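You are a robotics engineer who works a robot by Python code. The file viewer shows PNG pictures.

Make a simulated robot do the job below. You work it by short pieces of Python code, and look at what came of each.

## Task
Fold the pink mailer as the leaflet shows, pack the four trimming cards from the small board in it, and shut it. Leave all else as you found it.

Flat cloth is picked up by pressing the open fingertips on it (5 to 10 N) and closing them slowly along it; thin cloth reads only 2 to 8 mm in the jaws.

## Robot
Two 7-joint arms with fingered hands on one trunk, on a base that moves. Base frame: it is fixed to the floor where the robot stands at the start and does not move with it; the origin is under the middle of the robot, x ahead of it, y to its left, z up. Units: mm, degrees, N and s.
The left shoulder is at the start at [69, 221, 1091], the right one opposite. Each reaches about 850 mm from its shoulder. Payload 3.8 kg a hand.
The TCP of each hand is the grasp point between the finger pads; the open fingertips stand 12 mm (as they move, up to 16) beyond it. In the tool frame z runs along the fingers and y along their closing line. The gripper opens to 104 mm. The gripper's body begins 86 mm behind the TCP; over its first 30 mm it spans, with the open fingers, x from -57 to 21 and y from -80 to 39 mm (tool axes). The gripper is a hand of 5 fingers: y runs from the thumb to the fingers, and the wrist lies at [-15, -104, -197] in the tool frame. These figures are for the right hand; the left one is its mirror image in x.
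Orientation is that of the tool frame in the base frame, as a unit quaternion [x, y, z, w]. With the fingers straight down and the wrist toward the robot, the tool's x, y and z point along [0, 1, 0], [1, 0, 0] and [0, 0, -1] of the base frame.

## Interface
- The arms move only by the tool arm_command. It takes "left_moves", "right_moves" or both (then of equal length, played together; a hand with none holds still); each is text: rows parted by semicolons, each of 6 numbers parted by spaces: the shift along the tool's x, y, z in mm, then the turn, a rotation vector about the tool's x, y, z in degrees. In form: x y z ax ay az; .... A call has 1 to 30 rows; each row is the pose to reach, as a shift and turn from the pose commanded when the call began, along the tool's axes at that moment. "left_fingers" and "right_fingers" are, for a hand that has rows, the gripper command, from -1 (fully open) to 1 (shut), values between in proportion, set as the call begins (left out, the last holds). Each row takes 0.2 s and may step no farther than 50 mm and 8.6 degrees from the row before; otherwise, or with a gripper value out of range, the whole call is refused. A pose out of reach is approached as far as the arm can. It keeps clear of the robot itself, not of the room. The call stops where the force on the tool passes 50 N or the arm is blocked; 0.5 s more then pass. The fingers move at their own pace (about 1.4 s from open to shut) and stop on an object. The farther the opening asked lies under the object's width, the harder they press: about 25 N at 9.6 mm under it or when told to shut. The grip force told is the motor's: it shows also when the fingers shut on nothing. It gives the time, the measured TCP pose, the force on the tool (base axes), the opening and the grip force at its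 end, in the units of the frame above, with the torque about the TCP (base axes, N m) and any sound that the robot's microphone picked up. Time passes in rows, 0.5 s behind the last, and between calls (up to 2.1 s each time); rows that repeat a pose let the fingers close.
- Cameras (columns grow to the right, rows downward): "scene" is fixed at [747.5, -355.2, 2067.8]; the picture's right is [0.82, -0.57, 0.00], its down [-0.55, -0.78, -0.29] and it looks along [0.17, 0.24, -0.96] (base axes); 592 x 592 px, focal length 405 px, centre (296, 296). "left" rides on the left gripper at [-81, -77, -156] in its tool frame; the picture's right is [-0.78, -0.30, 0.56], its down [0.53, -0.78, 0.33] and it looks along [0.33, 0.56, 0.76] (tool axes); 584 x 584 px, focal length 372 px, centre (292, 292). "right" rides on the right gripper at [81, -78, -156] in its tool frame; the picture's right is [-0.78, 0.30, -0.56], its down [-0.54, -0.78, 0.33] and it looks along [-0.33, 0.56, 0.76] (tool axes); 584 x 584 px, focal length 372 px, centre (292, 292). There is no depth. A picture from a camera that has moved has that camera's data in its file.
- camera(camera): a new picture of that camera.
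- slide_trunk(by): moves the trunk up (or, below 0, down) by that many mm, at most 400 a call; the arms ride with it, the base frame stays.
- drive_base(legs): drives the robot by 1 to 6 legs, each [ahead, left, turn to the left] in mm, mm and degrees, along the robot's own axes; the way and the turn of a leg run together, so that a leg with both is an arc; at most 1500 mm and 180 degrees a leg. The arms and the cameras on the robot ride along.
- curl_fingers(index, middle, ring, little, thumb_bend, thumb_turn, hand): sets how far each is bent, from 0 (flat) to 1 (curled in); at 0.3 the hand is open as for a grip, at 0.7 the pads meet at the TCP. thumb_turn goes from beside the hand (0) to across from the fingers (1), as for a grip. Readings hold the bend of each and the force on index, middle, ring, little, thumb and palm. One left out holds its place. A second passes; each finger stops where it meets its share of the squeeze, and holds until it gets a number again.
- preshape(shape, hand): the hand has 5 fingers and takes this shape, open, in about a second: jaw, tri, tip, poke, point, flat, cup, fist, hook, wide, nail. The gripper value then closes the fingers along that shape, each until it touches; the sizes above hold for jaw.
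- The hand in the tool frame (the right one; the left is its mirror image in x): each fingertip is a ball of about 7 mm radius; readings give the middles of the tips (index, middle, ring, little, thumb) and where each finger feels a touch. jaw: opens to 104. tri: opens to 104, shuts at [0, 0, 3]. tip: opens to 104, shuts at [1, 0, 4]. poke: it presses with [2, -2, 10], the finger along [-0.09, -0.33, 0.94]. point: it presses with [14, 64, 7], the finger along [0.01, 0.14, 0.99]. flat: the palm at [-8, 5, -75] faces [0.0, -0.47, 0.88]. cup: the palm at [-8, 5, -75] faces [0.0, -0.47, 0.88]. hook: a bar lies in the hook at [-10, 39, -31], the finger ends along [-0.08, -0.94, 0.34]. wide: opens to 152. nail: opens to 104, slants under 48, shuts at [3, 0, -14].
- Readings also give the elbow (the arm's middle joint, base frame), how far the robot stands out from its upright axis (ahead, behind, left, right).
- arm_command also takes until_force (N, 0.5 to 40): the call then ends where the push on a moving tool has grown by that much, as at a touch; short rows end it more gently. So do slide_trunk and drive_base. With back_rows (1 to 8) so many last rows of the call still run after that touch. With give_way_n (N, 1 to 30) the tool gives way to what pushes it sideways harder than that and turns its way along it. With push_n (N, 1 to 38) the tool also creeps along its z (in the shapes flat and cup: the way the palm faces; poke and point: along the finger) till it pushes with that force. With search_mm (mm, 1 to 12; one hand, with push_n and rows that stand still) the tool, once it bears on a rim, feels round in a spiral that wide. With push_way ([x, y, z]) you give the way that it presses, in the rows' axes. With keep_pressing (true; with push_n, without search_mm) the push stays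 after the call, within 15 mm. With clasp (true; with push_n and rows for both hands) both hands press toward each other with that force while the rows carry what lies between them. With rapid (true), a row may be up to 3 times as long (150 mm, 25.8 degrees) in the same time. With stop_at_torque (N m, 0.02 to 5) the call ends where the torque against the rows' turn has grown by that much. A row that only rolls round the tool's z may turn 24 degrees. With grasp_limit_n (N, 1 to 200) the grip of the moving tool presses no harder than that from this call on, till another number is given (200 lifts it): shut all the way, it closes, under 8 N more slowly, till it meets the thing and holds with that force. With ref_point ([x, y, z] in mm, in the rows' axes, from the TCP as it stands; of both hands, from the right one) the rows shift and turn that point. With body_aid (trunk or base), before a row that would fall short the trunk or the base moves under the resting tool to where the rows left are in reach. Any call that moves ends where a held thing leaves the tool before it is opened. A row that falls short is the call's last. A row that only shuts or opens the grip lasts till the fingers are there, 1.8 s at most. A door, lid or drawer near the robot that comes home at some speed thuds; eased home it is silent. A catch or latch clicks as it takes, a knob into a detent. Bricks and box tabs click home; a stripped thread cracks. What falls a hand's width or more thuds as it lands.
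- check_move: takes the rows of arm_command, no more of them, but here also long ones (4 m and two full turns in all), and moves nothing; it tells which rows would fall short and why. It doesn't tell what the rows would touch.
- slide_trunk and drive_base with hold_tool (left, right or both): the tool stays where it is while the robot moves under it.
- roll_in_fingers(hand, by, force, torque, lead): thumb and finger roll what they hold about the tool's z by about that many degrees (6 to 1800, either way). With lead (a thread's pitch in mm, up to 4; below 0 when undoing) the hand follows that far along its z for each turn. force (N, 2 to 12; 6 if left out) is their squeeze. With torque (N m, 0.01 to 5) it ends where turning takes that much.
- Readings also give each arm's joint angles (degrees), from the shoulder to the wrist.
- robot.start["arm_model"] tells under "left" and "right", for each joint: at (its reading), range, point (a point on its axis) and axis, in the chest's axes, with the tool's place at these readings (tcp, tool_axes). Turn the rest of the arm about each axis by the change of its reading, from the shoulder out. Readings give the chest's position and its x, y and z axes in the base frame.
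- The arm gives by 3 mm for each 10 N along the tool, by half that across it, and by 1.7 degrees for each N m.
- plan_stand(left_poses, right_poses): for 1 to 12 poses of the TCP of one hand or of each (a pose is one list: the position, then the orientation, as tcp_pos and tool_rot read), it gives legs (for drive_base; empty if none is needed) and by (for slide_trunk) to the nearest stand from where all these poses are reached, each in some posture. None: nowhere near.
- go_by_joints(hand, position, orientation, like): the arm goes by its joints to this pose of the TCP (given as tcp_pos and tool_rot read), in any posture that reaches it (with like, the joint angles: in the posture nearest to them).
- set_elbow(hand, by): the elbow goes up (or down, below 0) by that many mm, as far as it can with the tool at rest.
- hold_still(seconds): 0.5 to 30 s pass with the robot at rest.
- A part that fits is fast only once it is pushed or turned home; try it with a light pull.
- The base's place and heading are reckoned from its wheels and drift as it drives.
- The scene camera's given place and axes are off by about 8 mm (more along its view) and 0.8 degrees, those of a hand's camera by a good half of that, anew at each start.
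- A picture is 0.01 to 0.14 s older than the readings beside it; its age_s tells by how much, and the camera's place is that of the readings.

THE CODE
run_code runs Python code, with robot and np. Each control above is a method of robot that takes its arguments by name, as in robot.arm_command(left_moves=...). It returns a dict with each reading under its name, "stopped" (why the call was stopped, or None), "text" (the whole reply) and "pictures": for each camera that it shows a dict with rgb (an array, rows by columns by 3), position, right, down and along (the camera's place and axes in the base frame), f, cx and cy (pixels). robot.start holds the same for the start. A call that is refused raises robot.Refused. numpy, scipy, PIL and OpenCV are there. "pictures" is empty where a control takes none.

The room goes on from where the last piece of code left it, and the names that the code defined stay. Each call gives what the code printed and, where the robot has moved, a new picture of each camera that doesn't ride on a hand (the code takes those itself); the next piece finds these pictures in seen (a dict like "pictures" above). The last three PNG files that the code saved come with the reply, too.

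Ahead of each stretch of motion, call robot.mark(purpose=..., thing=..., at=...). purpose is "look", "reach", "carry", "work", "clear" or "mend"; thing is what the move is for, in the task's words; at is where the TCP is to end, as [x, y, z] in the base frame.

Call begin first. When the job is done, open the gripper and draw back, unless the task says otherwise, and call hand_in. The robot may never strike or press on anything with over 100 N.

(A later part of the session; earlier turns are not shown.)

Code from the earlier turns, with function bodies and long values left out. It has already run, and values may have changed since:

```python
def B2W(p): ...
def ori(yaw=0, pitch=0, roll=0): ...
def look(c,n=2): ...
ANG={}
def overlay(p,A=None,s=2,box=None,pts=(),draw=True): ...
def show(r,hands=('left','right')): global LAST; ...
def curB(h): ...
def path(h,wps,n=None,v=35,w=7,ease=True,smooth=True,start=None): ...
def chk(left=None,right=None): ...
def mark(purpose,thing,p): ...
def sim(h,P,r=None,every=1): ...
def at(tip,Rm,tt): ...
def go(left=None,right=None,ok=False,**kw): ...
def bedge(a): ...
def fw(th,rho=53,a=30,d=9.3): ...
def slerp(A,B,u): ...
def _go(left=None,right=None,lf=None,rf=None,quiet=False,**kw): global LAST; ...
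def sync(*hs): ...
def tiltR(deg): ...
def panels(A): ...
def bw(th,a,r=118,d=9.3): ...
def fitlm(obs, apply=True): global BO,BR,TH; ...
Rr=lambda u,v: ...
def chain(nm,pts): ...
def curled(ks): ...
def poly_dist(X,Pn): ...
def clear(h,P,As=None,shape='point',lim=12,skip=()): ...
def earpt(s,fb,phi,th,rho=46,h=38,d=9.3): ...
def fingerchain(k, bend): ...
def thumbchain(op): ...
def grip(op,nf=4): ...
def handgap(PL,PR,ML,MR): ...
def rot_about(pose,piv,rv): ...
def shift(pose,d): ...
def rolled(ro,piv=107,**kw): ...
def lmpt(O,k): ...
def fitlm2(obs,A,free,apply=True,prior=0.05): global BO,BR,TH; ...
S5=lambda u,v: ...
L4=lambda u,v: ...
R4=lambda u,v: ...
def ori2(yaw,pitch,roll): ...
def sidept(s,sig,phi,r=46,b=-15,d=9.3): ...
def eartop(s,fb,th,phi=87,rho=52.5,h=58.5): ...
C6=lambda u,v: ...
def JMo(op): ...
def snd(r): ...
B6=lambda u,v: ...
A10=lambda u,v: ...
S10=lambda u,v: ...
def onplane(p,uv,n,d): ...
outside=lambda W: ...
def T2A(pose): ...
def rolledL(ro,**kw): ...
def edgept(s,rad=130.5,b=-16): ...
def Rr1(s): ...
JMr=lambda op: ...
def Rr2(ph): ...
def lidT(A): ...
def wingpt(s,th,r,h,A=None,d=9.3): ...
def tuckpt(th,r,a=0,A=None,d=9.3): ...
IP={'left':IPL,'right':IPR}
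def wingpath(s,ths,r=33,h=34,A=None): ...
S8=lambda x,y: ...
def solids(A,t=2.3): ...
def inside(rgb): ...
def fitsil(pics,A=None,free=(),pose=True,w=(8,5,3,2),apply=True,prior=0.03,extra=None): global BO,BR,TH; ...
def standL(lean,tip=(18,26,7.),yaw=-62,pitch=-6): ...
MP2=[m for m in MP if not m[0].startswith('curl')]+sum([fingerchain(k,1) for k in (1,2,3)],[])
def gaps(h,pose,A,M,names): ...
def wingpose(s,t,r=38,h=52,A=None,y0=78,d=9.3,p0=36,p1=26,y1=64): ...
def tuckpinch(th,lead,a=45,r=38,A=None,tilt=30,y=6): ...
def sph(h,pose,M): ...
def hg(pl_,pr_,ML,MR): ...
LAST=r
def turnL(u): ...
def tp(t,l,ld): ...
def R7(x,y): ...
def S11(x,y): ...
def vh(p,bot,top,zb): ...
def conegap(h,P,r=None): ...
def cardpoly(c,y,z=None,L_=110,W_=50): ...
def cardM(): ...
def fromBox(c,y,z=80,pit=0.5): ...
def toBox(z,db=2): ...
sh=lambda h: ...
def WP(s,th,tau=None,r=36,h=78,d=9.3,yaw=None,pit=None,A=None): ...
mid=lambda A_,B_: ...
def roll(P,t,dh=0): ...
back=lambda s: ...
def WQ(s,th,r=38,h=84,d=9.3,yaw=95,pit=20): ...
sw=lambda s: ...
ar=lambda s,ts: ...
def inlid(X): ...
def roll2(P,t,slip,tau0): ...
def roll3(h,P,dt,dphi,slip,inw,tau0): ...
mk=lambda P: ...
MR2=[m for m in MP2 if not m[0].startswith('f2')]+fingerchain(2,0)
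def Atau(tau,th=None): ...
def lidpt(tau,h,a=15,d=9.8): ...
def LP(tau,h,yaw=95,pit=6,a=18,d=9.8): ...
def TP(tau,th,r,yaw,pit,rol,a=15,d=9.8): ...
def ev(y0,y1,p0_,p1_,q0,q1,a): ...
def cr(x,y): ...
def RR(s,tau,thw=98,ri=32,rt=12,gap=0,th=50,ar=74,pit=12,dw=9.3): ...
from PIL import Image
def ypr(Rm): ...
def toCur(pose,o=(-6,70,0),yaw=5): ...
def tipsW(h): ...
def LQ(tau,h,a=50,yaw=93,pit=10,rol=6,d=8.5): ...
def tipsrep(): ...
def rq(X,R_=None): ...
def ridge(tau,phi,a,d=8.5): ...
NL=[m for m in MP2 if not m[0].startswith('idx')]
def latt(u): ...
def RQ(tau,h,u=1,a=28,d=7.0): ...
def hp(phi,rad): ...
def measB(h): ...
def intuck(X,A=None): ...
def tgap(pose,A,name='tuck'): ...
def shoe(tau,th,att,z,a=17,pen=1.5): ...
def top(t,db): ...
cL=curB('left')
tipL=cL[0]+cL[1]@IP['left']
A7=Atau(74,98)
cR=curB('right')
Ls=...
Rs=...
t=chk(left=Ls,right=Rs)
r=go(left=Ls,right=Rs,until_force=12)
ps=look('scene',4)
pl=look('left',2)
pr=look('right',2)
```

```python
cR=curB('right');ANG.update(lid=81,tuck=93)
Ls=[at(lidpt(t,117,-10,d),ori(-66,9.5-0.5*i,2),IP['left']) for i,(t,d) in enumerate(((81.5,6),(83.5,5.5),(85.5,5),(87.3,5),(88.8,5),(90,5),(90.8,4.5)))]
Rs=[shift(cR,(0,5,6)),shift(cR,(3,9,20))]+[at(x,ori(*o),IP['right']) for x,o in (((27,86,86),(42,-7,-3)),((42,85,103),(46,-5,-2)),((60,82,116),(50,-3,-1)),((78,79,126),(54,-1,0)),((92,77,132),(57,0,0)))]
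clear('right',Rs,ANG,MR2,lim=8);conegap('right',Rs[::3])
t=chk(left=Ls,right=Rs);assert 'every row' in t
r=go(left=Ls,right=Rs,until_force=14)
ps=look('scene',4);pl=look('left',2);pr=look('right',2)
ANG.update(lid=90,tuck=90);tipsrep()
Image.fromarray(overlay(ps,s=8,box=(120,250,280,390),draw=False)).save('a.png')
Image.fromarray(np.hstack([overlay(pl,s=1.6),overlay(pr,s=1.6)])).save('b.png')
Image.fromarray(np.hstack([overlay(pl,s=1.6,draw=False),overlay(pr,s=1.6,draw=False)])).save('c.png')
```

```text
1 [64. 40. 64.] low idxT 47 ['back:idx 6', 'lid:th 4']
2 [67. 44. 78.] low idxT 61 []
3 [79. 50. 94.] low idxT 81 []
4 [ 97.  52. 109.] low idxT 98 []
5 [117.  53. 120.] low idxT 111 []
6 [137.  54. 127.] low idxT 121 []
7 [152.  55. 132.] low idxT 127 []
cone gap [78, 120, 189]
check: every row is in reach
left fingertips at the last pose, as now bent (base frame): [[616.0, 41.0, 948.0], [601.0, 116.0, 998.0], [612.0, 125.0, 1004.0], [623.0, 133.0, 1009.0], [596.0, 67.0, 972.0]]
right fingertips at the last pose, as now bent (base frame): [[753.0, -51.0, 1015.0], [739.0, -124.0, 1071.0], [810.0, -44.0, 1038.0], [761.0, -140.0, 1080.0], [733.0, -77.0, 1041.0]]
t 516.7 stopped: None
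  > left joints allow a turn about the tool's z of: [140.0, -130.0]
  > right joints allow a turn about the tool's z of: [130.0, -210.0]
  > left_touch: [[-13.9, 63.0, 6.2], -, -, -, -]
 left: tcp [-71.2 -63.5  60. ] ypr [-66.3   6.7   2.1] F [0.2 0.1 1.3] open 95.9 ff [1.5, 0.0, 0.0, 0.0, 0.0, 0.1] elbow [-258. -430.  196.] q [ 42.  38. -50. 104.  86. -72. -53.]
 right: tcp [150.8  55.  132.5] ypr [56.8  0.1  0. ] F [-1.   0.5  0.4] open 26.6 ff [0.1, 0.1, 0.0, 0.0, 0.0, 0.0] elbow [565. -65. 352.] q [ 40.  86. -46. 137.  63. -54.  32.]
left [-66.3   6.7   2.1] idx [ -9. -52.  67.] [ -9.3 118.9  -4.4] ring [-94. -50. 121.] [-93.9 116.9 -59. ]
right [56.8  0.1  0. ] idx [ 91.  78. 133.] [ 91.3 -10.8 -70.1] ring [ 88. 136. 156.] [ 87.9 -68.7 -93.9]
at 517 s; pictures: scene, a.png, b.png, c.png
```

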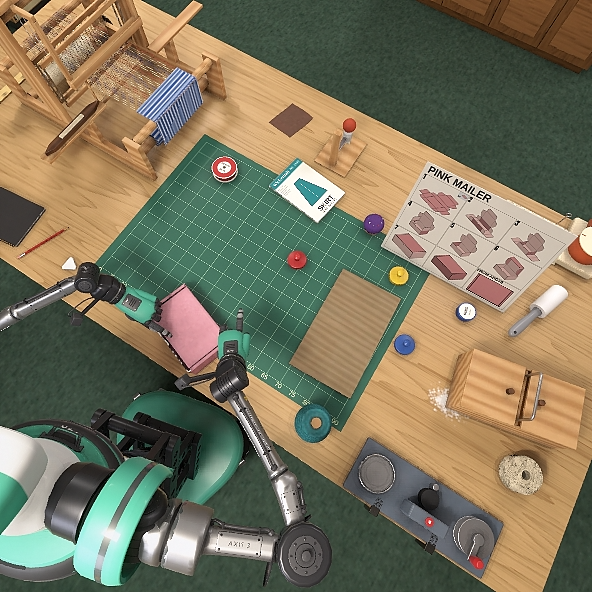

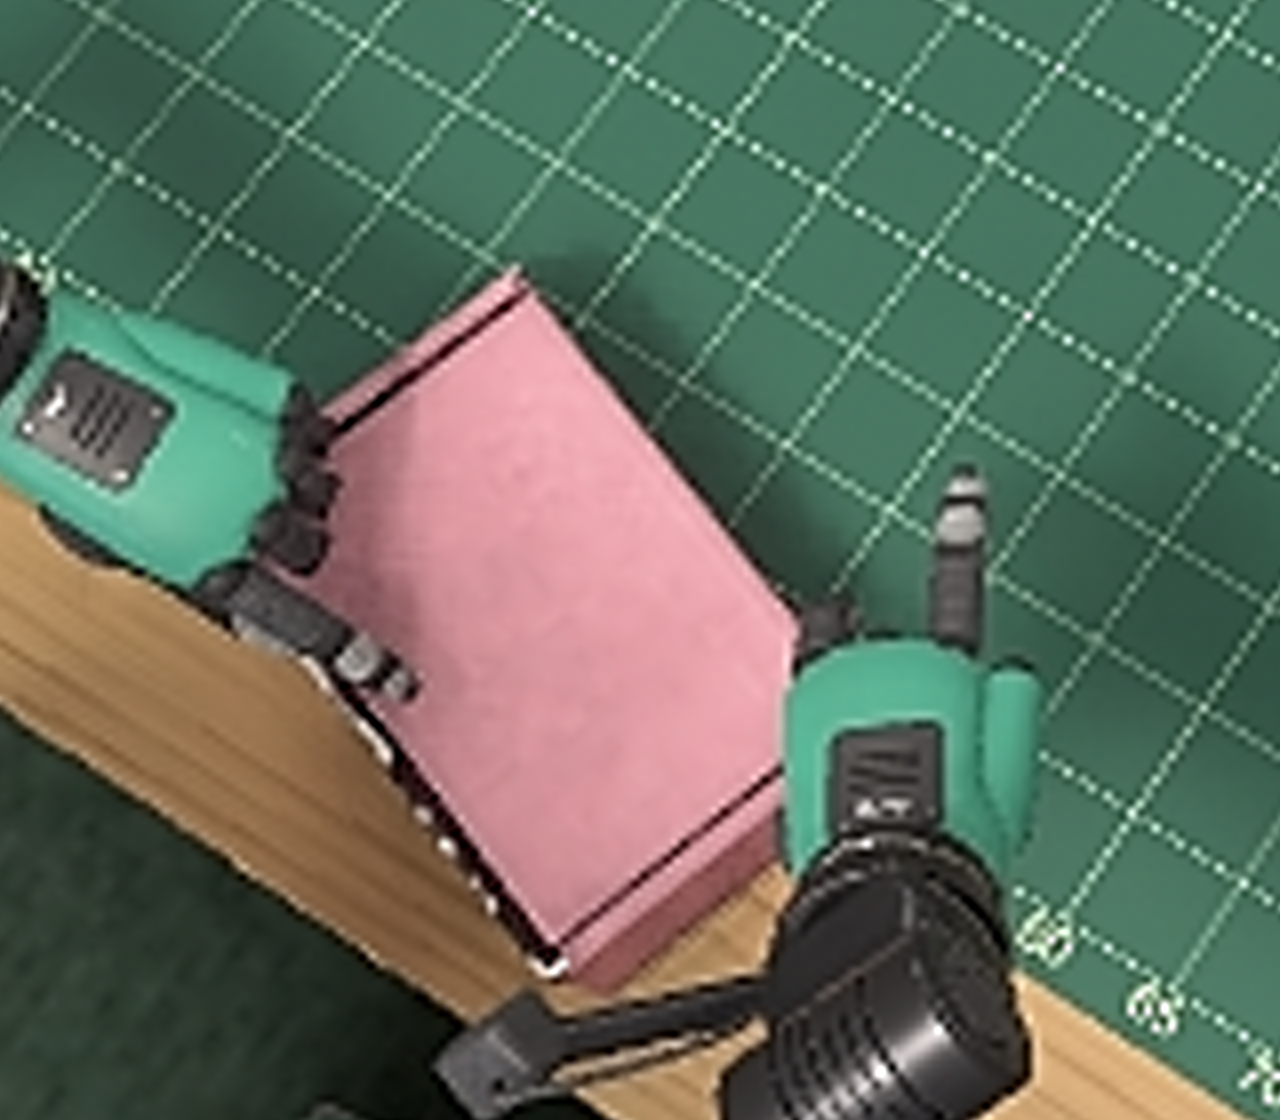

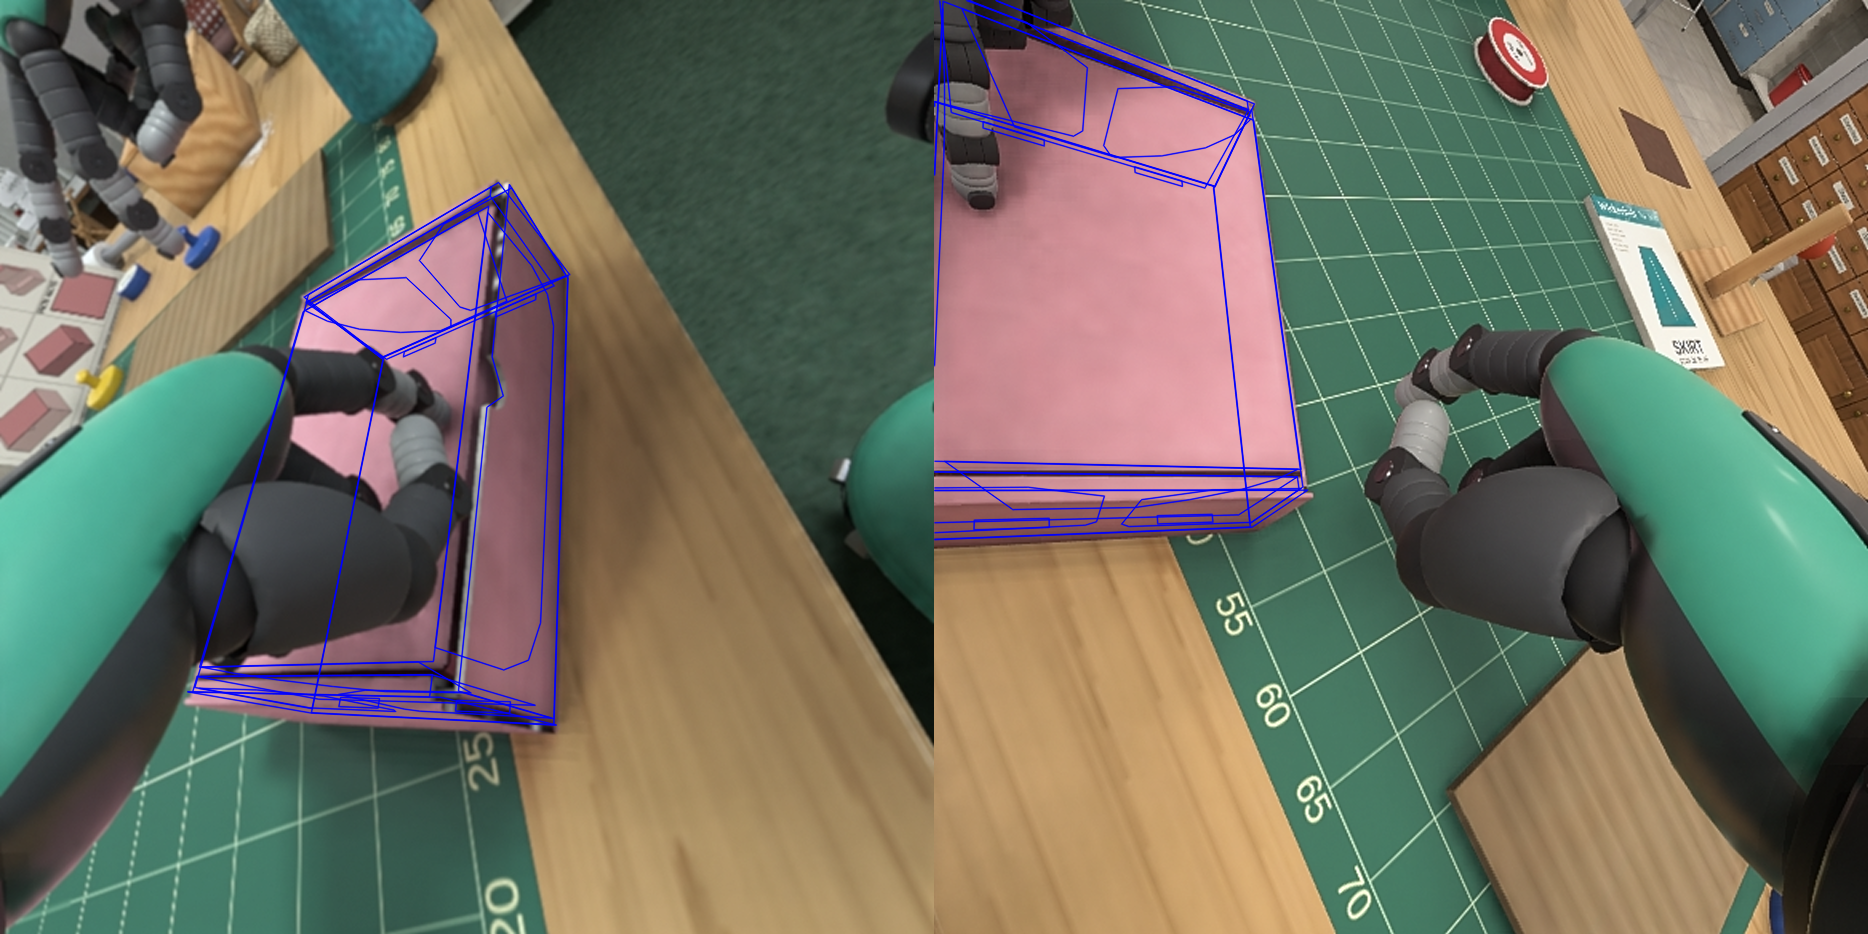

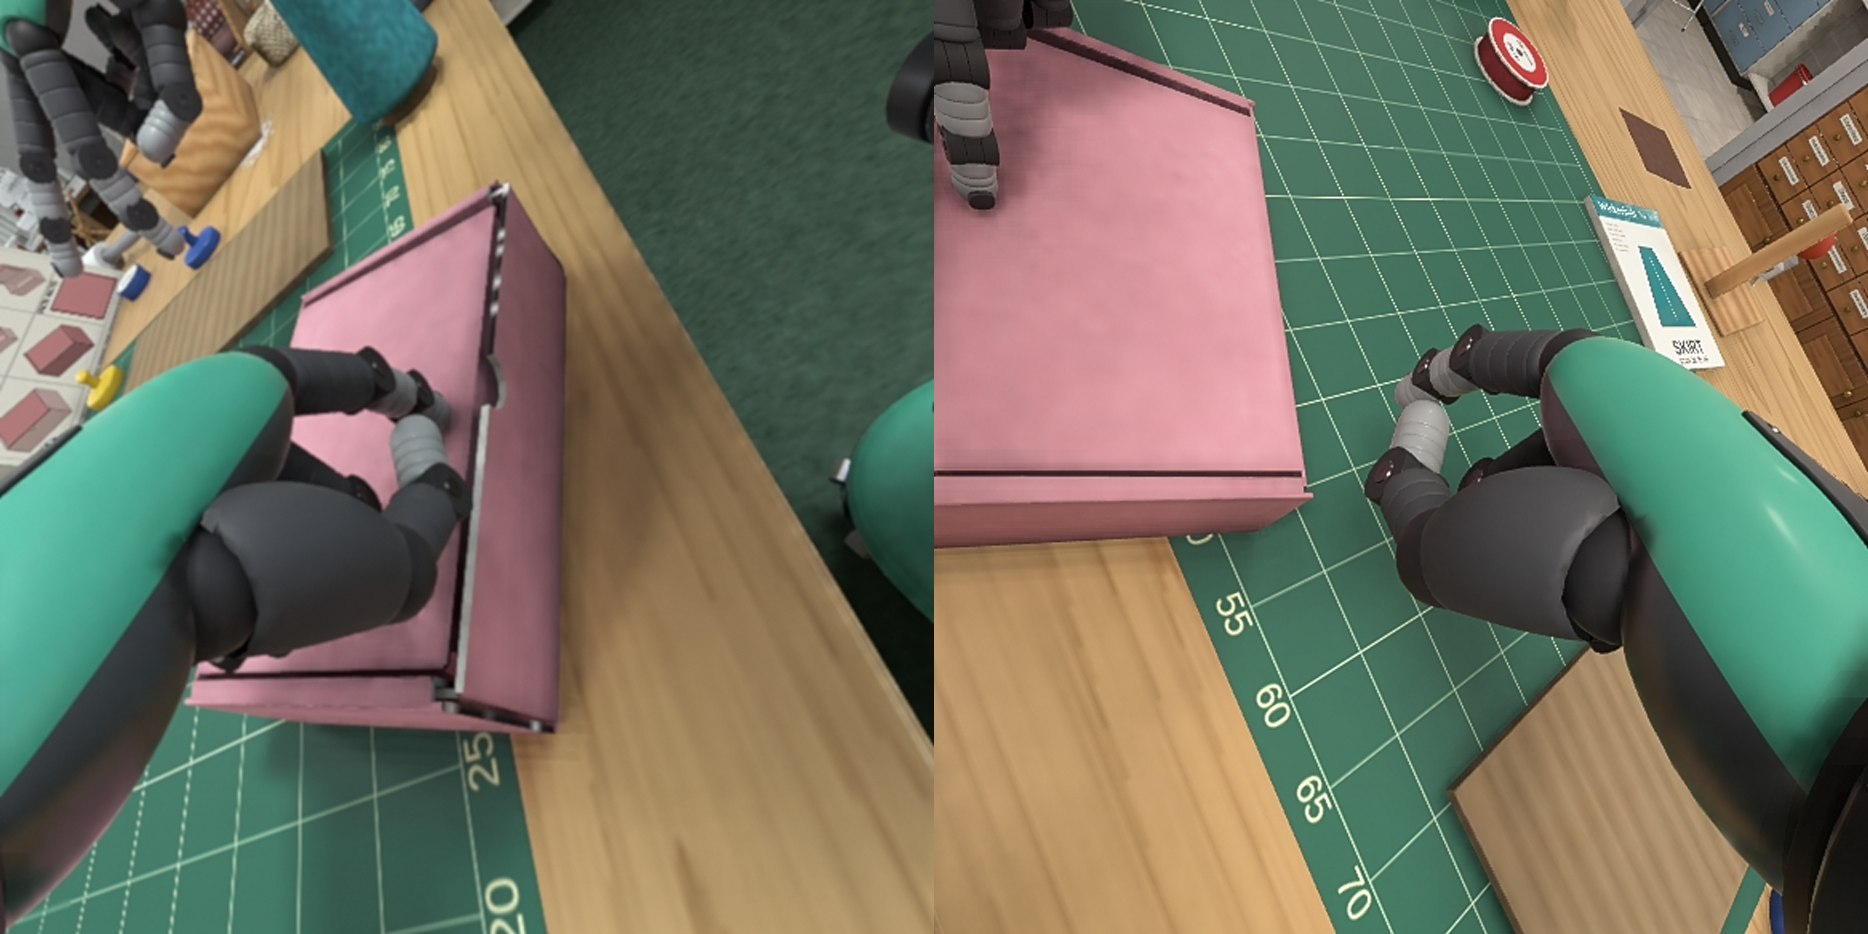

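```python
import inspect
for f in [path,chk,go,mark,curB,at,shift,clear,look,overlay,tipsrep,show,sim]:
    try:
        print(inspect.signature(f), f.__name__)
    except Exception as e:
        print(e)
print(curB('left'))
print(curB('right'))
print(IP)
try:
    tipsrep()
except Exception as e: print(e)
```

```text
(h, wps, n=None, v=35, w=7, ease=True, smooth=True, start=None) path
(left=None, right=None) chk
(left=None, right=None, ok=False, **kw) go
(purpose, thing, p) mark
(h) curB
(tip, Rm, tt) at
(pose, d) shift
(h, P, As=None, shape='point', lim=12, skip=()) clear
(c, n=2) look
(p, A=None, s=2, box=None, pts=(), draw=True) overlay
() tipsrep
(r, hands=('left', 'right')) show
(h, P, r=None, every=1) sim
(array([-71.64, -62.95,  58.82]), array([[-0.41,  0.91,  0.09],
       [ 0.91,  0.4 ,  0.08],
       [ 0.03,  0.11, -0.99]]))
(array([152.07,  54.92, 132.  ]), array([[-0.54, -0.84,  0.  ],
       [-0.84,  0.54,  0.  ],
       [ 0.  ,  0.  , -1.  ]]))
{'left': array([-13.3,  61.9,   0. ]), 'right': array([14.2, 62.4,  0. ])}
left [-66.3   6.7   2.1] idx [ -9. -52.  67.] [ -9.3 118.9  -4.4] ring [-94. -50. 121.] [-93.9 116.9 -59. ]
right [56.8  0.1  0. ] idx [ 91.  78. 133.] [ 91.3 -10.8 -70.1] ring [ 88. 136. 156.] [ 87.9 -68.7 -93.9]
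at 517 s; pictures: none, as the robot has not moved
```

```python
pl=look('left');pr=look('right');ps=look('scene')
Image.fromarray(np.hstack([overlay(pl,s=1.6,draw=False),overlay(pr,s=1.6,draw=False)])).save('a.png')
Image.fromarray(overlay(ps,s=2,draw=False)).save('b.png')
```

```text
at 517 s; pictures: a.png, b.png
```

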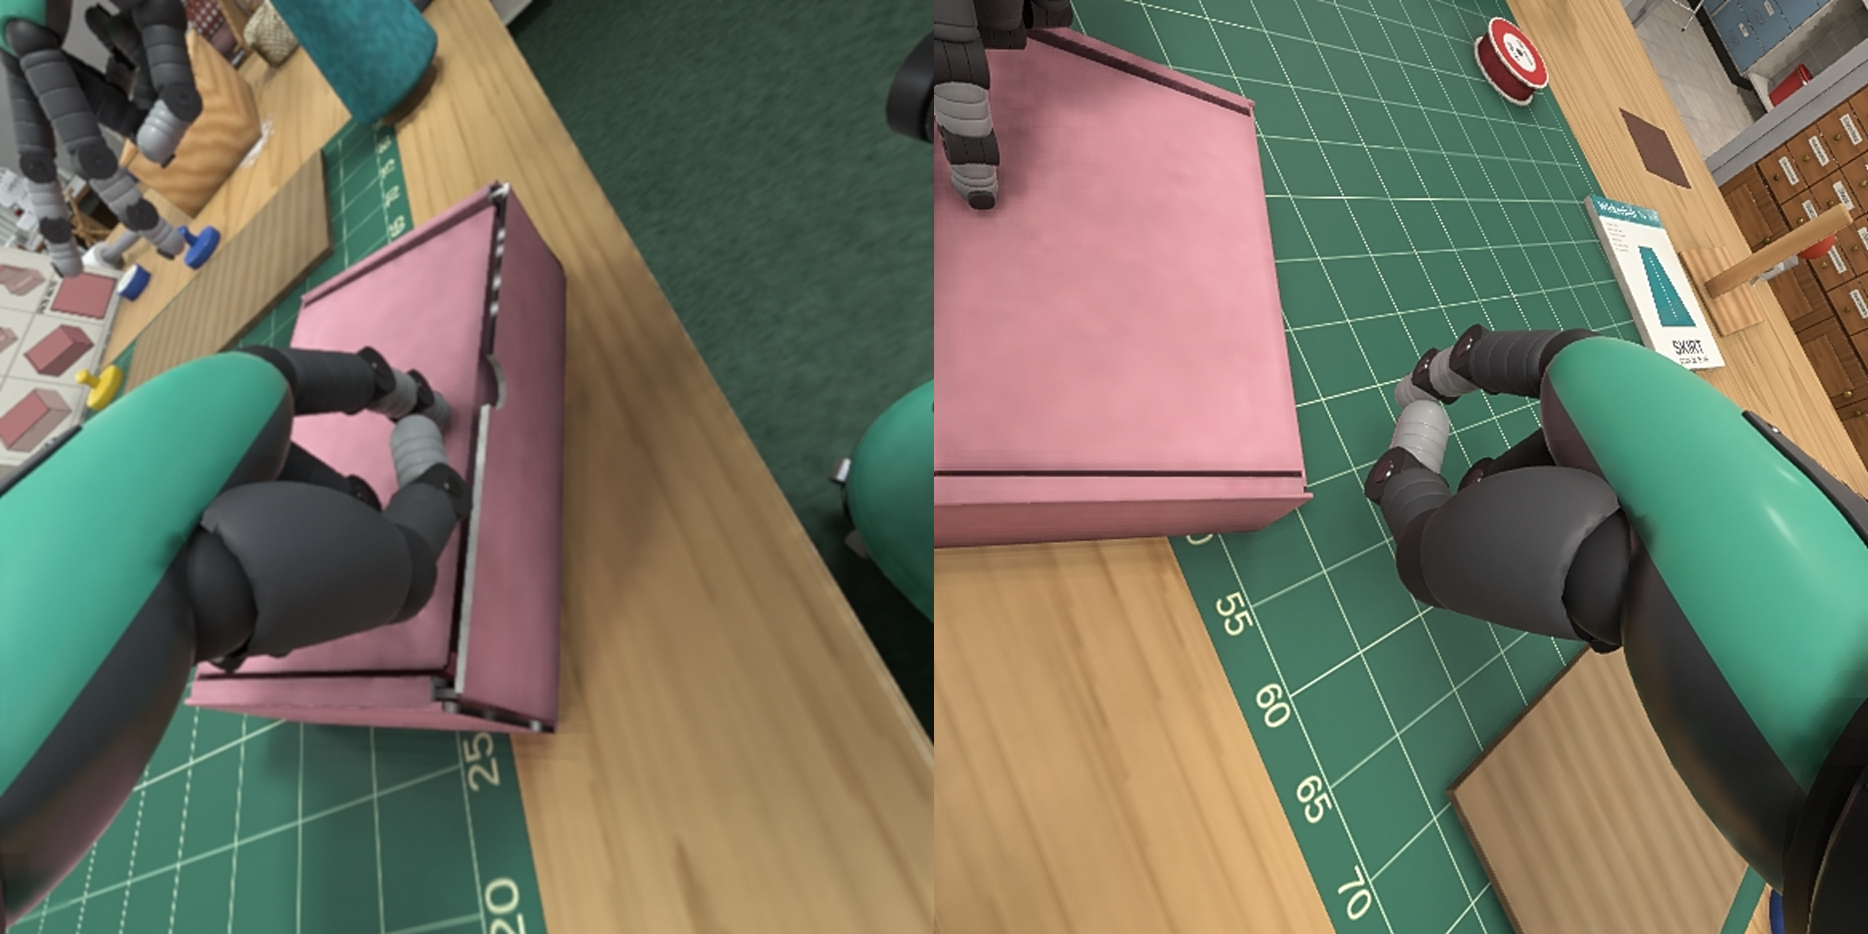

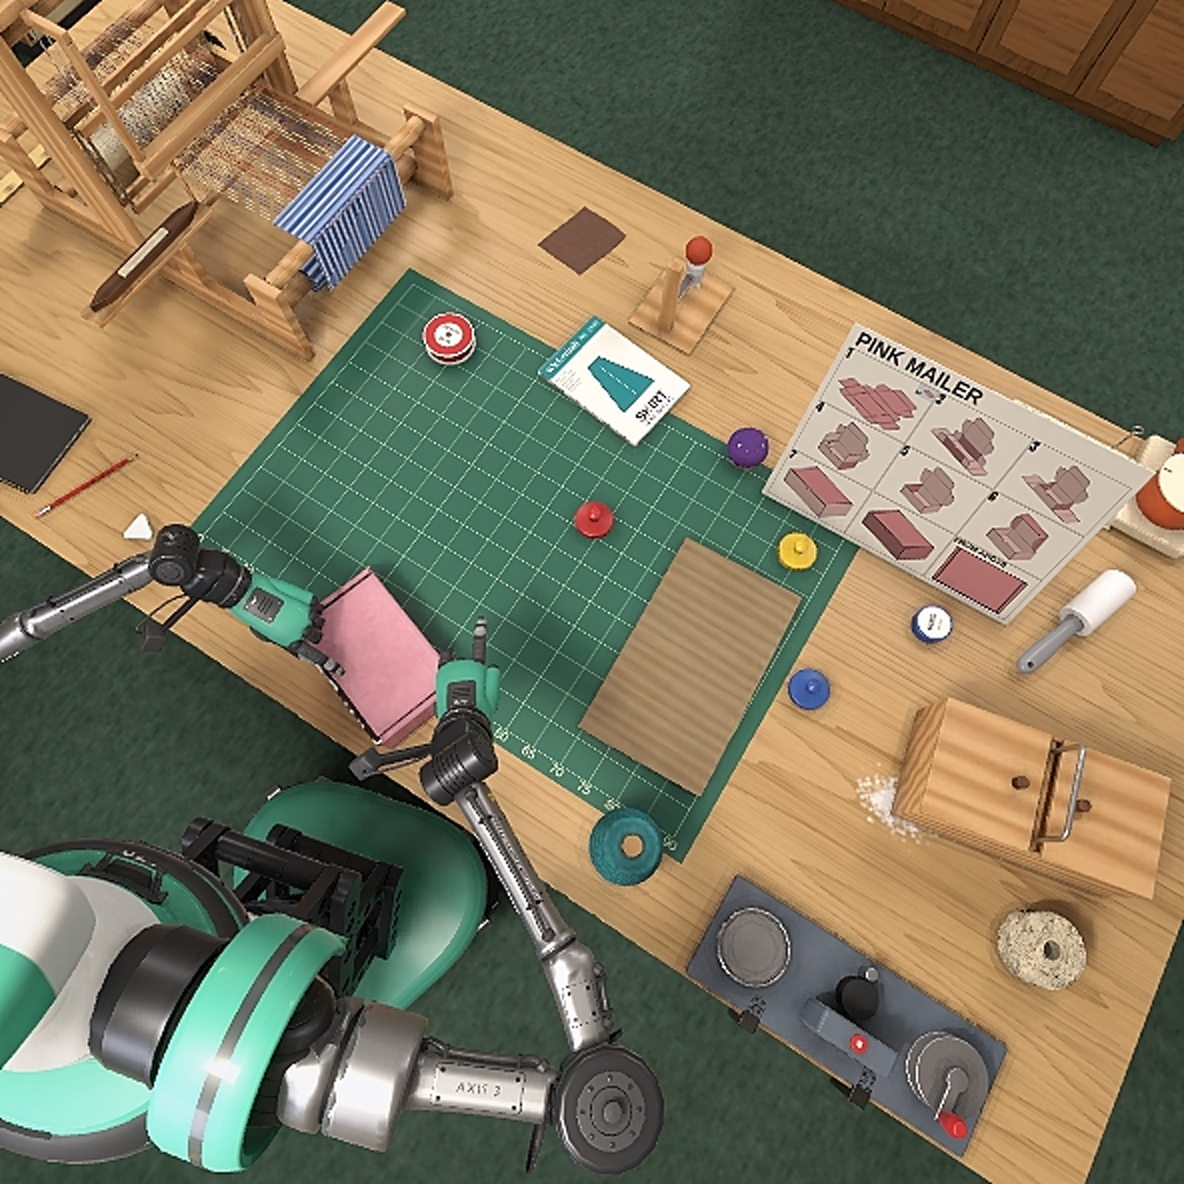

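```python
L0=curB('left');R0=curB('right')
wl=[shift(L0,(-3,2,30)),shift(L0,(-95,35,115))]
wr=[shift(R0,(40,10,60))]
PL=path('left',wl,v=30);PR=path('right',wr,n=len(PL))
print(len(PL))
t=chk(PL,PR)
sim('left',PL);sim('right',PR)
print(LAST['text'][:1500])
```

```text
7
check: every row is in reach
left fingertips at the last pose, as now bent (base frame): [[645.0, 137.0, 1064.0], [629.0, 213.0, 1114.0], [640.0, 222.0, 1119.0], [651.0, 230.0, 1124.0], [625.0, 164.0, 1087.0]]
right fingertips at the last pose, as now bent (base frame): [[766.0, -91.0, 1075.0], [752.0, -163.0, 1131.0], [823.0, -83.0, 1098.0], [774.0, -179.0, 1140.0], [746.0, -116.0, 1101.0]]
1 [-73. -62.  79.] 0.0 [ 44.  37. -49. 104.  87. -73. -51.] elbow [-262. -422.  202.] d 428
2 [-77. -60.  98.] 0.0 [ 46.  37. -48. 105.  88. -75. -49.] elbow [-265. -417.  208.] d 427
3 [-86. -56. 118.] 0.0 [ 48.  37. -47. 104.  90. -77. -49.] elbow [-268. -411.  216.] d 430
4 [-102.  -50.  137.] 0.0 [ 51.  37. -45. 101.  92. -80. -50.] elbow [-272. -404.  225.] d 440
5 [-123.  -43.  154.] 0.0 [ 54.  37. -44.  98.  94. -83. -52.] elbow [-275. -397.  234.] d 454
6 [-145.  -35.  165.] 0.0 [ 56.  36. -43.  93.  95. -85. -54.] elbow [-277. -390.  242.] d 470
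7 [-167.  -28.  174.] 0.0 [ 58.  35. -43.  88.  96. -87. -57.] elbow [-278. -383.  250.] d 487
1 [157.  56. 139.] 0.0 [ 41.  88. -45. 137.  66. -53.  30.] elbow [571. -69. 360.] d 283
2 [162.  58. 147.] 0.0 [ 41.  90. -45. 138.  69. -53.  29.] elbow [575. -74. 368.] d 282
3 [169.  59. 157.] 0.0 [ 42.  92. -44. 138.  72. -52.  28.] elbow [579. -80. 378.] d 281
4 [175.  61. 167.] 0.0 [ 43.  94. -43. 138.  75. -52.  26.] elbow [583. -86. 388.] d 280
5 [182.  62. 177.] 0.0 [ 44.  96. -43. 138.  78. -51.  24.] elbow [587. -92. 396.] d 280
6 [187.  64. 185.] 0.0 [ 45.  98. -42. 138.  81. -51.  22.] elbow [590. -98. 403.] d 280
7 [192.  65. 192.] 0.0 [ 46. 100. -42. 138.  84. -51.  21.] elbow [ 592. -103.  409.] d 281
time_s: 516.7
left_tcp_pos: [600.7, 100.7, 942.4]
left_tool_rot: [0.969, 0.24, 0.032, 0.052]
left_wrist_force: [0.1, -0.2, 1.3]
left_wrist_torque: [-0.09, -0.02, 0.01]
left_opening: 95.9
left_gripper_force: 0.1
left_shape: point
left_bend: [0.29, 1.0, 1.0, 1.0, 0.99, 0.87]
left_finger forces: [1.5, 0.0, 0.0, 0.0, 0.0, 0.1]
left_fingertips: [[-14.2, 61.7, -0.3], [9.9, -7.0, -56.8], [24.0, -8.1, -62.0], [37.1, -9.7, -67.2], [-18.3, 31.1, -27.0]]
left_touch: [[-13.9, 63.0, 6.2], -, -, -, -]
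left_joint angles: [42.2, 37.6, -49.5, 103.6, 86.3, -71.8, -52.7]
left_elbow: [222.3, 261.8, 1078.6]
right_tcp_pos: [734.3, -112.5, 1014.9]
right_tool_rot: [0.252, 0.968, 0.001, 0.0]
right_wrist_force: [0.4, 1.0, 0.4]
right_wrist_torque: [-0.04, -0.02, -0.02]
right_opening: 26.6
right_gripper_force: 0.0
right_shape: fingers
right_bend: [0.29, 1.0, 0.0, 1.0, 0.98, 0.87]
right_finger forces: [0.1, 0.1, 0.0, 0.0, 0.0, 0.0]
right_fingertips: [[13.4, 62.3, 0.0], [-10.2, -7.1, -56.8], [-33.2, 96.9, -23.7], [-37.2, -10.3, -66.6], [18.4, 30.5, -26.8]]
right_joint angles: [40.2, 86.0, -45.8, 137.3, 63.3, -53.9, 31.8]
right_elbow: [643.1, -534.2, 1234.3]
left joints allow a turn about the tool's z of: [140.0, -130.0]
right joints allow a turn about the tool's z of: [130.0, -210.0]
trunk travel left (down, up): [-327.0, 129.0]
robot x, y, heading: [290.7, -161.2, 36.0]
stands out: [499.0, 393.0, 460.0, 580.0]
chest position: [277.7, -169.8, 1256.6]
chest axes: [[0.8092, 0.5857, -0.0455], [-0.5863, 0.810
at 517 s; pictures: scene
```

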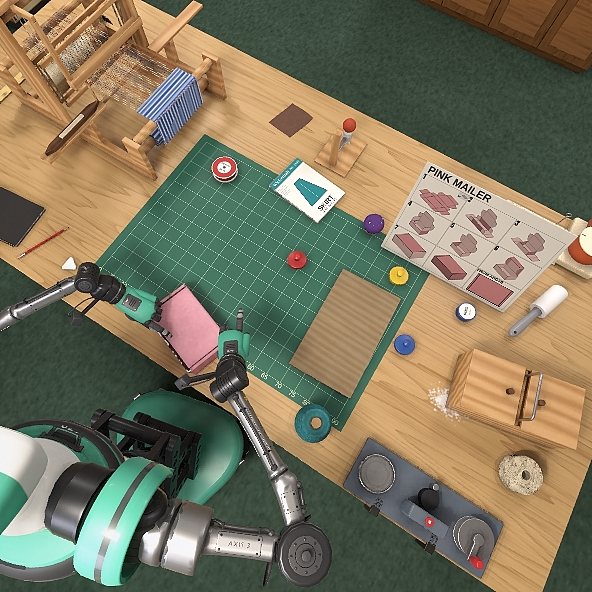

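```python
mark('clear','pink mailer',PL[-1][0])
r=go(PL,PR)
show(r)
pl=look('left');pr=look('right');ps=look('scene')
Image.fromarray(np.hstack([overlay(pl,s=1.6,draw=False),overlay(pr,s=1.6,draw=False)])).save('a.png')
Image.fromarray(overlay(ps,s=8,box=(120,250,280,390),draw=False)).save('b.png')
```

```text
t 518.5 stopped: None
  > left joints allow a turn about the tool's z of: [120.0, -210.0]
  > right joints allow a turn about the tool's z of: [20.0, -200.0]
Traceback (most recent call last):
  File "code320", line 2, in <module>
    r=go(PL,PR)
  File "code48", line 4, in go
    r=_go(left,right,**kw)
  File "code57", line 15, in _go
    if not quiet: show(r,[h for h,P in (('left',left),('right',right)) if P])
                  ~~~~^^^^^^^^^^^^^^^^^^^^^^^^^^^^^^^^^^^^^^^^^^^^^^^^^^^^^^^
  File "code16", line 57, in show
    Rb=BR.T@Rot.from_quat(r[h+'_tool_rot']).as_matrix();e=Rot.from_matrix(Rb@R0.T).as_euler('ZXY',degrees=True)
                                                                             ^^^^
AttributeError: 'tuple' object has no attribute 'T'
at 518 s; pictures: scene
```

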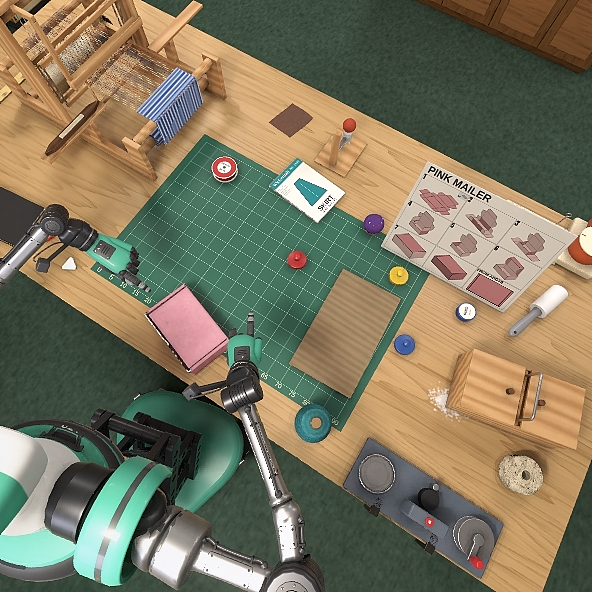

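```python
R0=np.diag([-1.,1,-1])
print(curB('left')[0],curB('right')[0])
pl=look('left');pr=look('right');ps=look('scene')
Image.fromarray(np.hstack([overlay(pl,s=1.6,draw=False),overlay(pr,s=1.6,draw=False)])).save('a.png')
Image.fromarray(overlay(ps,s=8,box=(120,260,270,390),draw=False)).save('b.png')
print(ANG)
```

```text
[-166.64  -27.95  173.82] [192.07  64.92 192.  ]
{'front': 85, 'efL': 90, 'efR': 90, 'tilt': 0, 'piv': 0, 'roll': 0, 'back': 90, 'lid': 90, 'wL': 89, 'ebL': 90, 'ebR': 90, 'wR': 89, 'lift': 0, 'sR': 90, 'sL': 90, 'iL': 180, 'iR': 180, 'tuck': 90}
at 518 s; pictures: a.png, b.png
```

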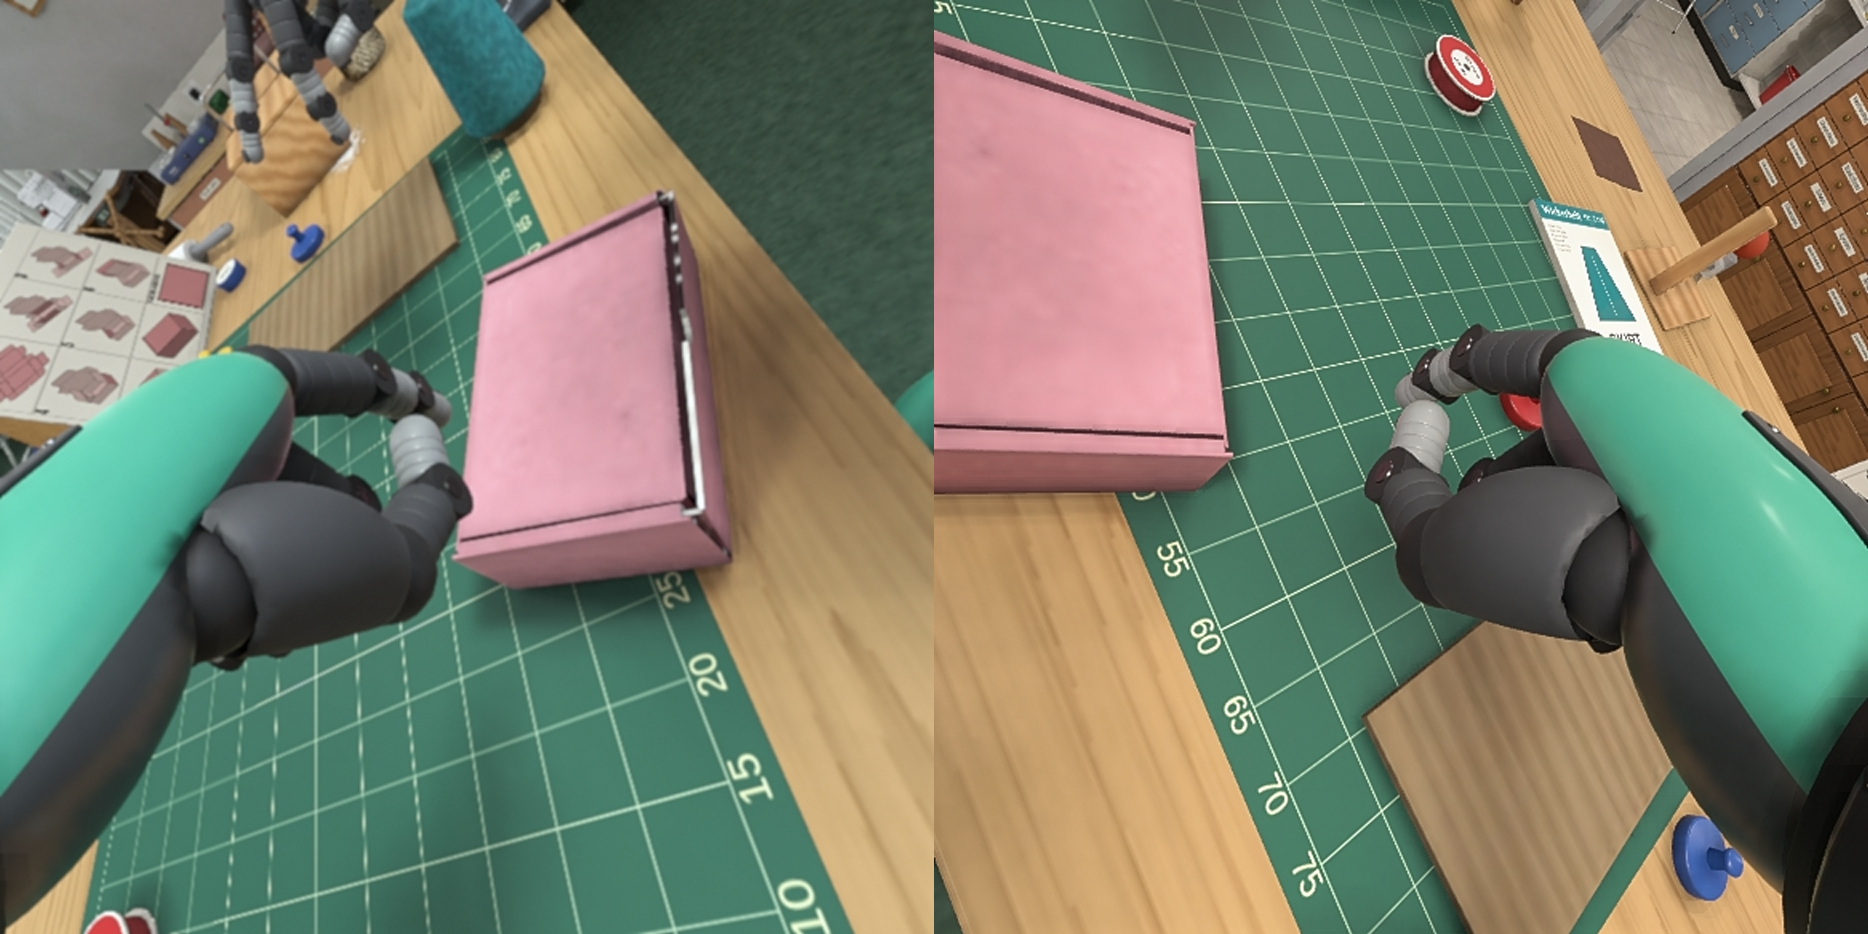

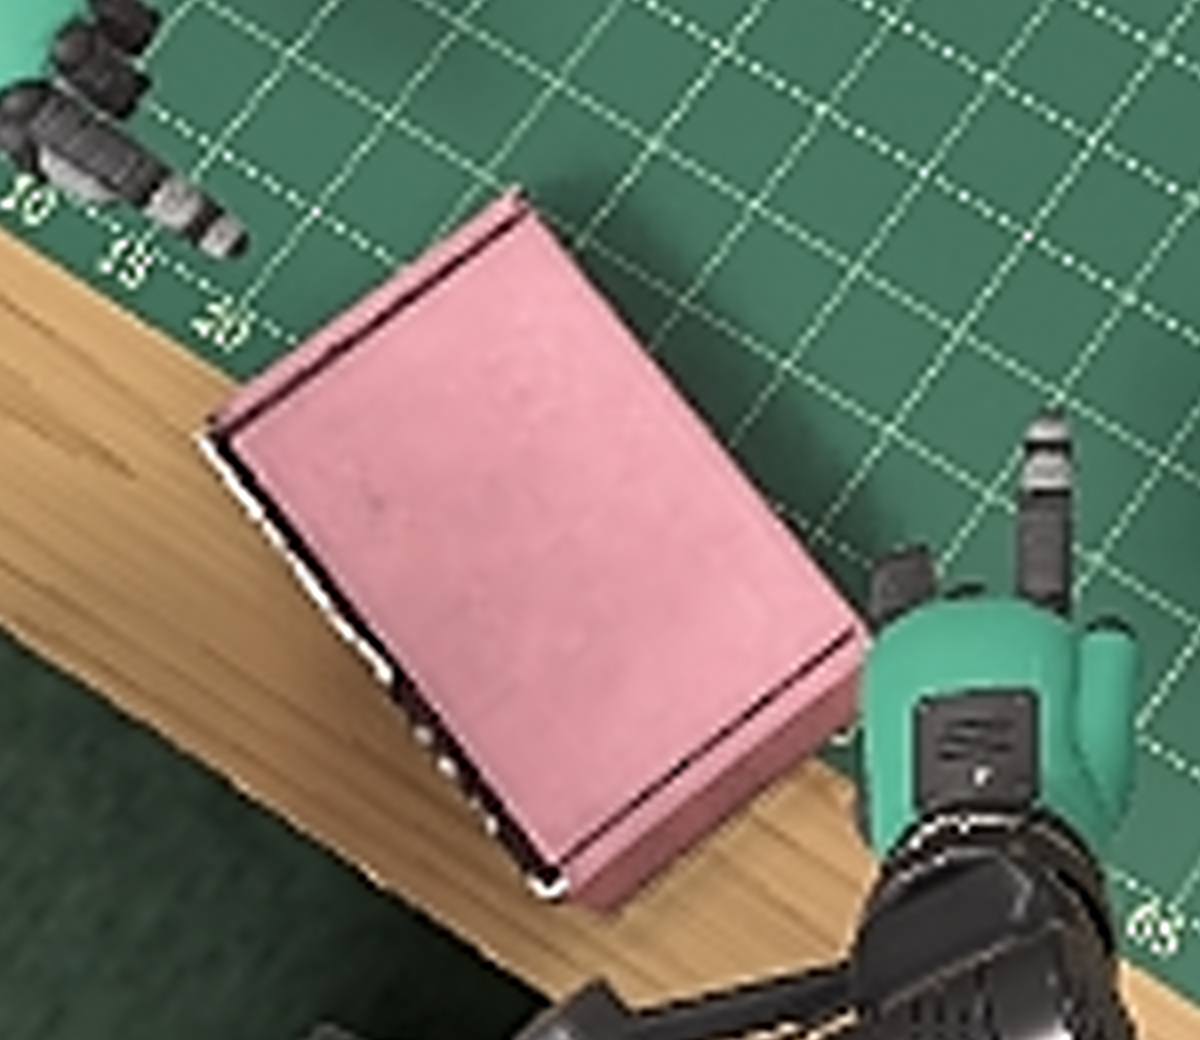

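```python
pl=look('left',4);pr=look('right',4);ps=look('scene',4)
a=overlay(pl,s=4,box=(270,100,480,385),draw=False);b=overlay(pl,s=4,box=(270,100,480,385),draw=True)
Image.fromarray(np.hstack([a,b])).save('a.png')
s0=robot.start['pictures']['scene']['rgb'];s1=np.asarray(ps['rgb']).astype(np.uint8)
Image.fromarray(np.hstack([s0,s1])).resize((592*2*3//2,592*3//2),Image.LANCZOS).save('b.png')
Image.fromarray(s1[160:315,378:580]).resize((202*6,155*6),Image.LANCZOS).save('c.png')
```

```text
at 518 s; pictures: a.png, b.png, c.png
```

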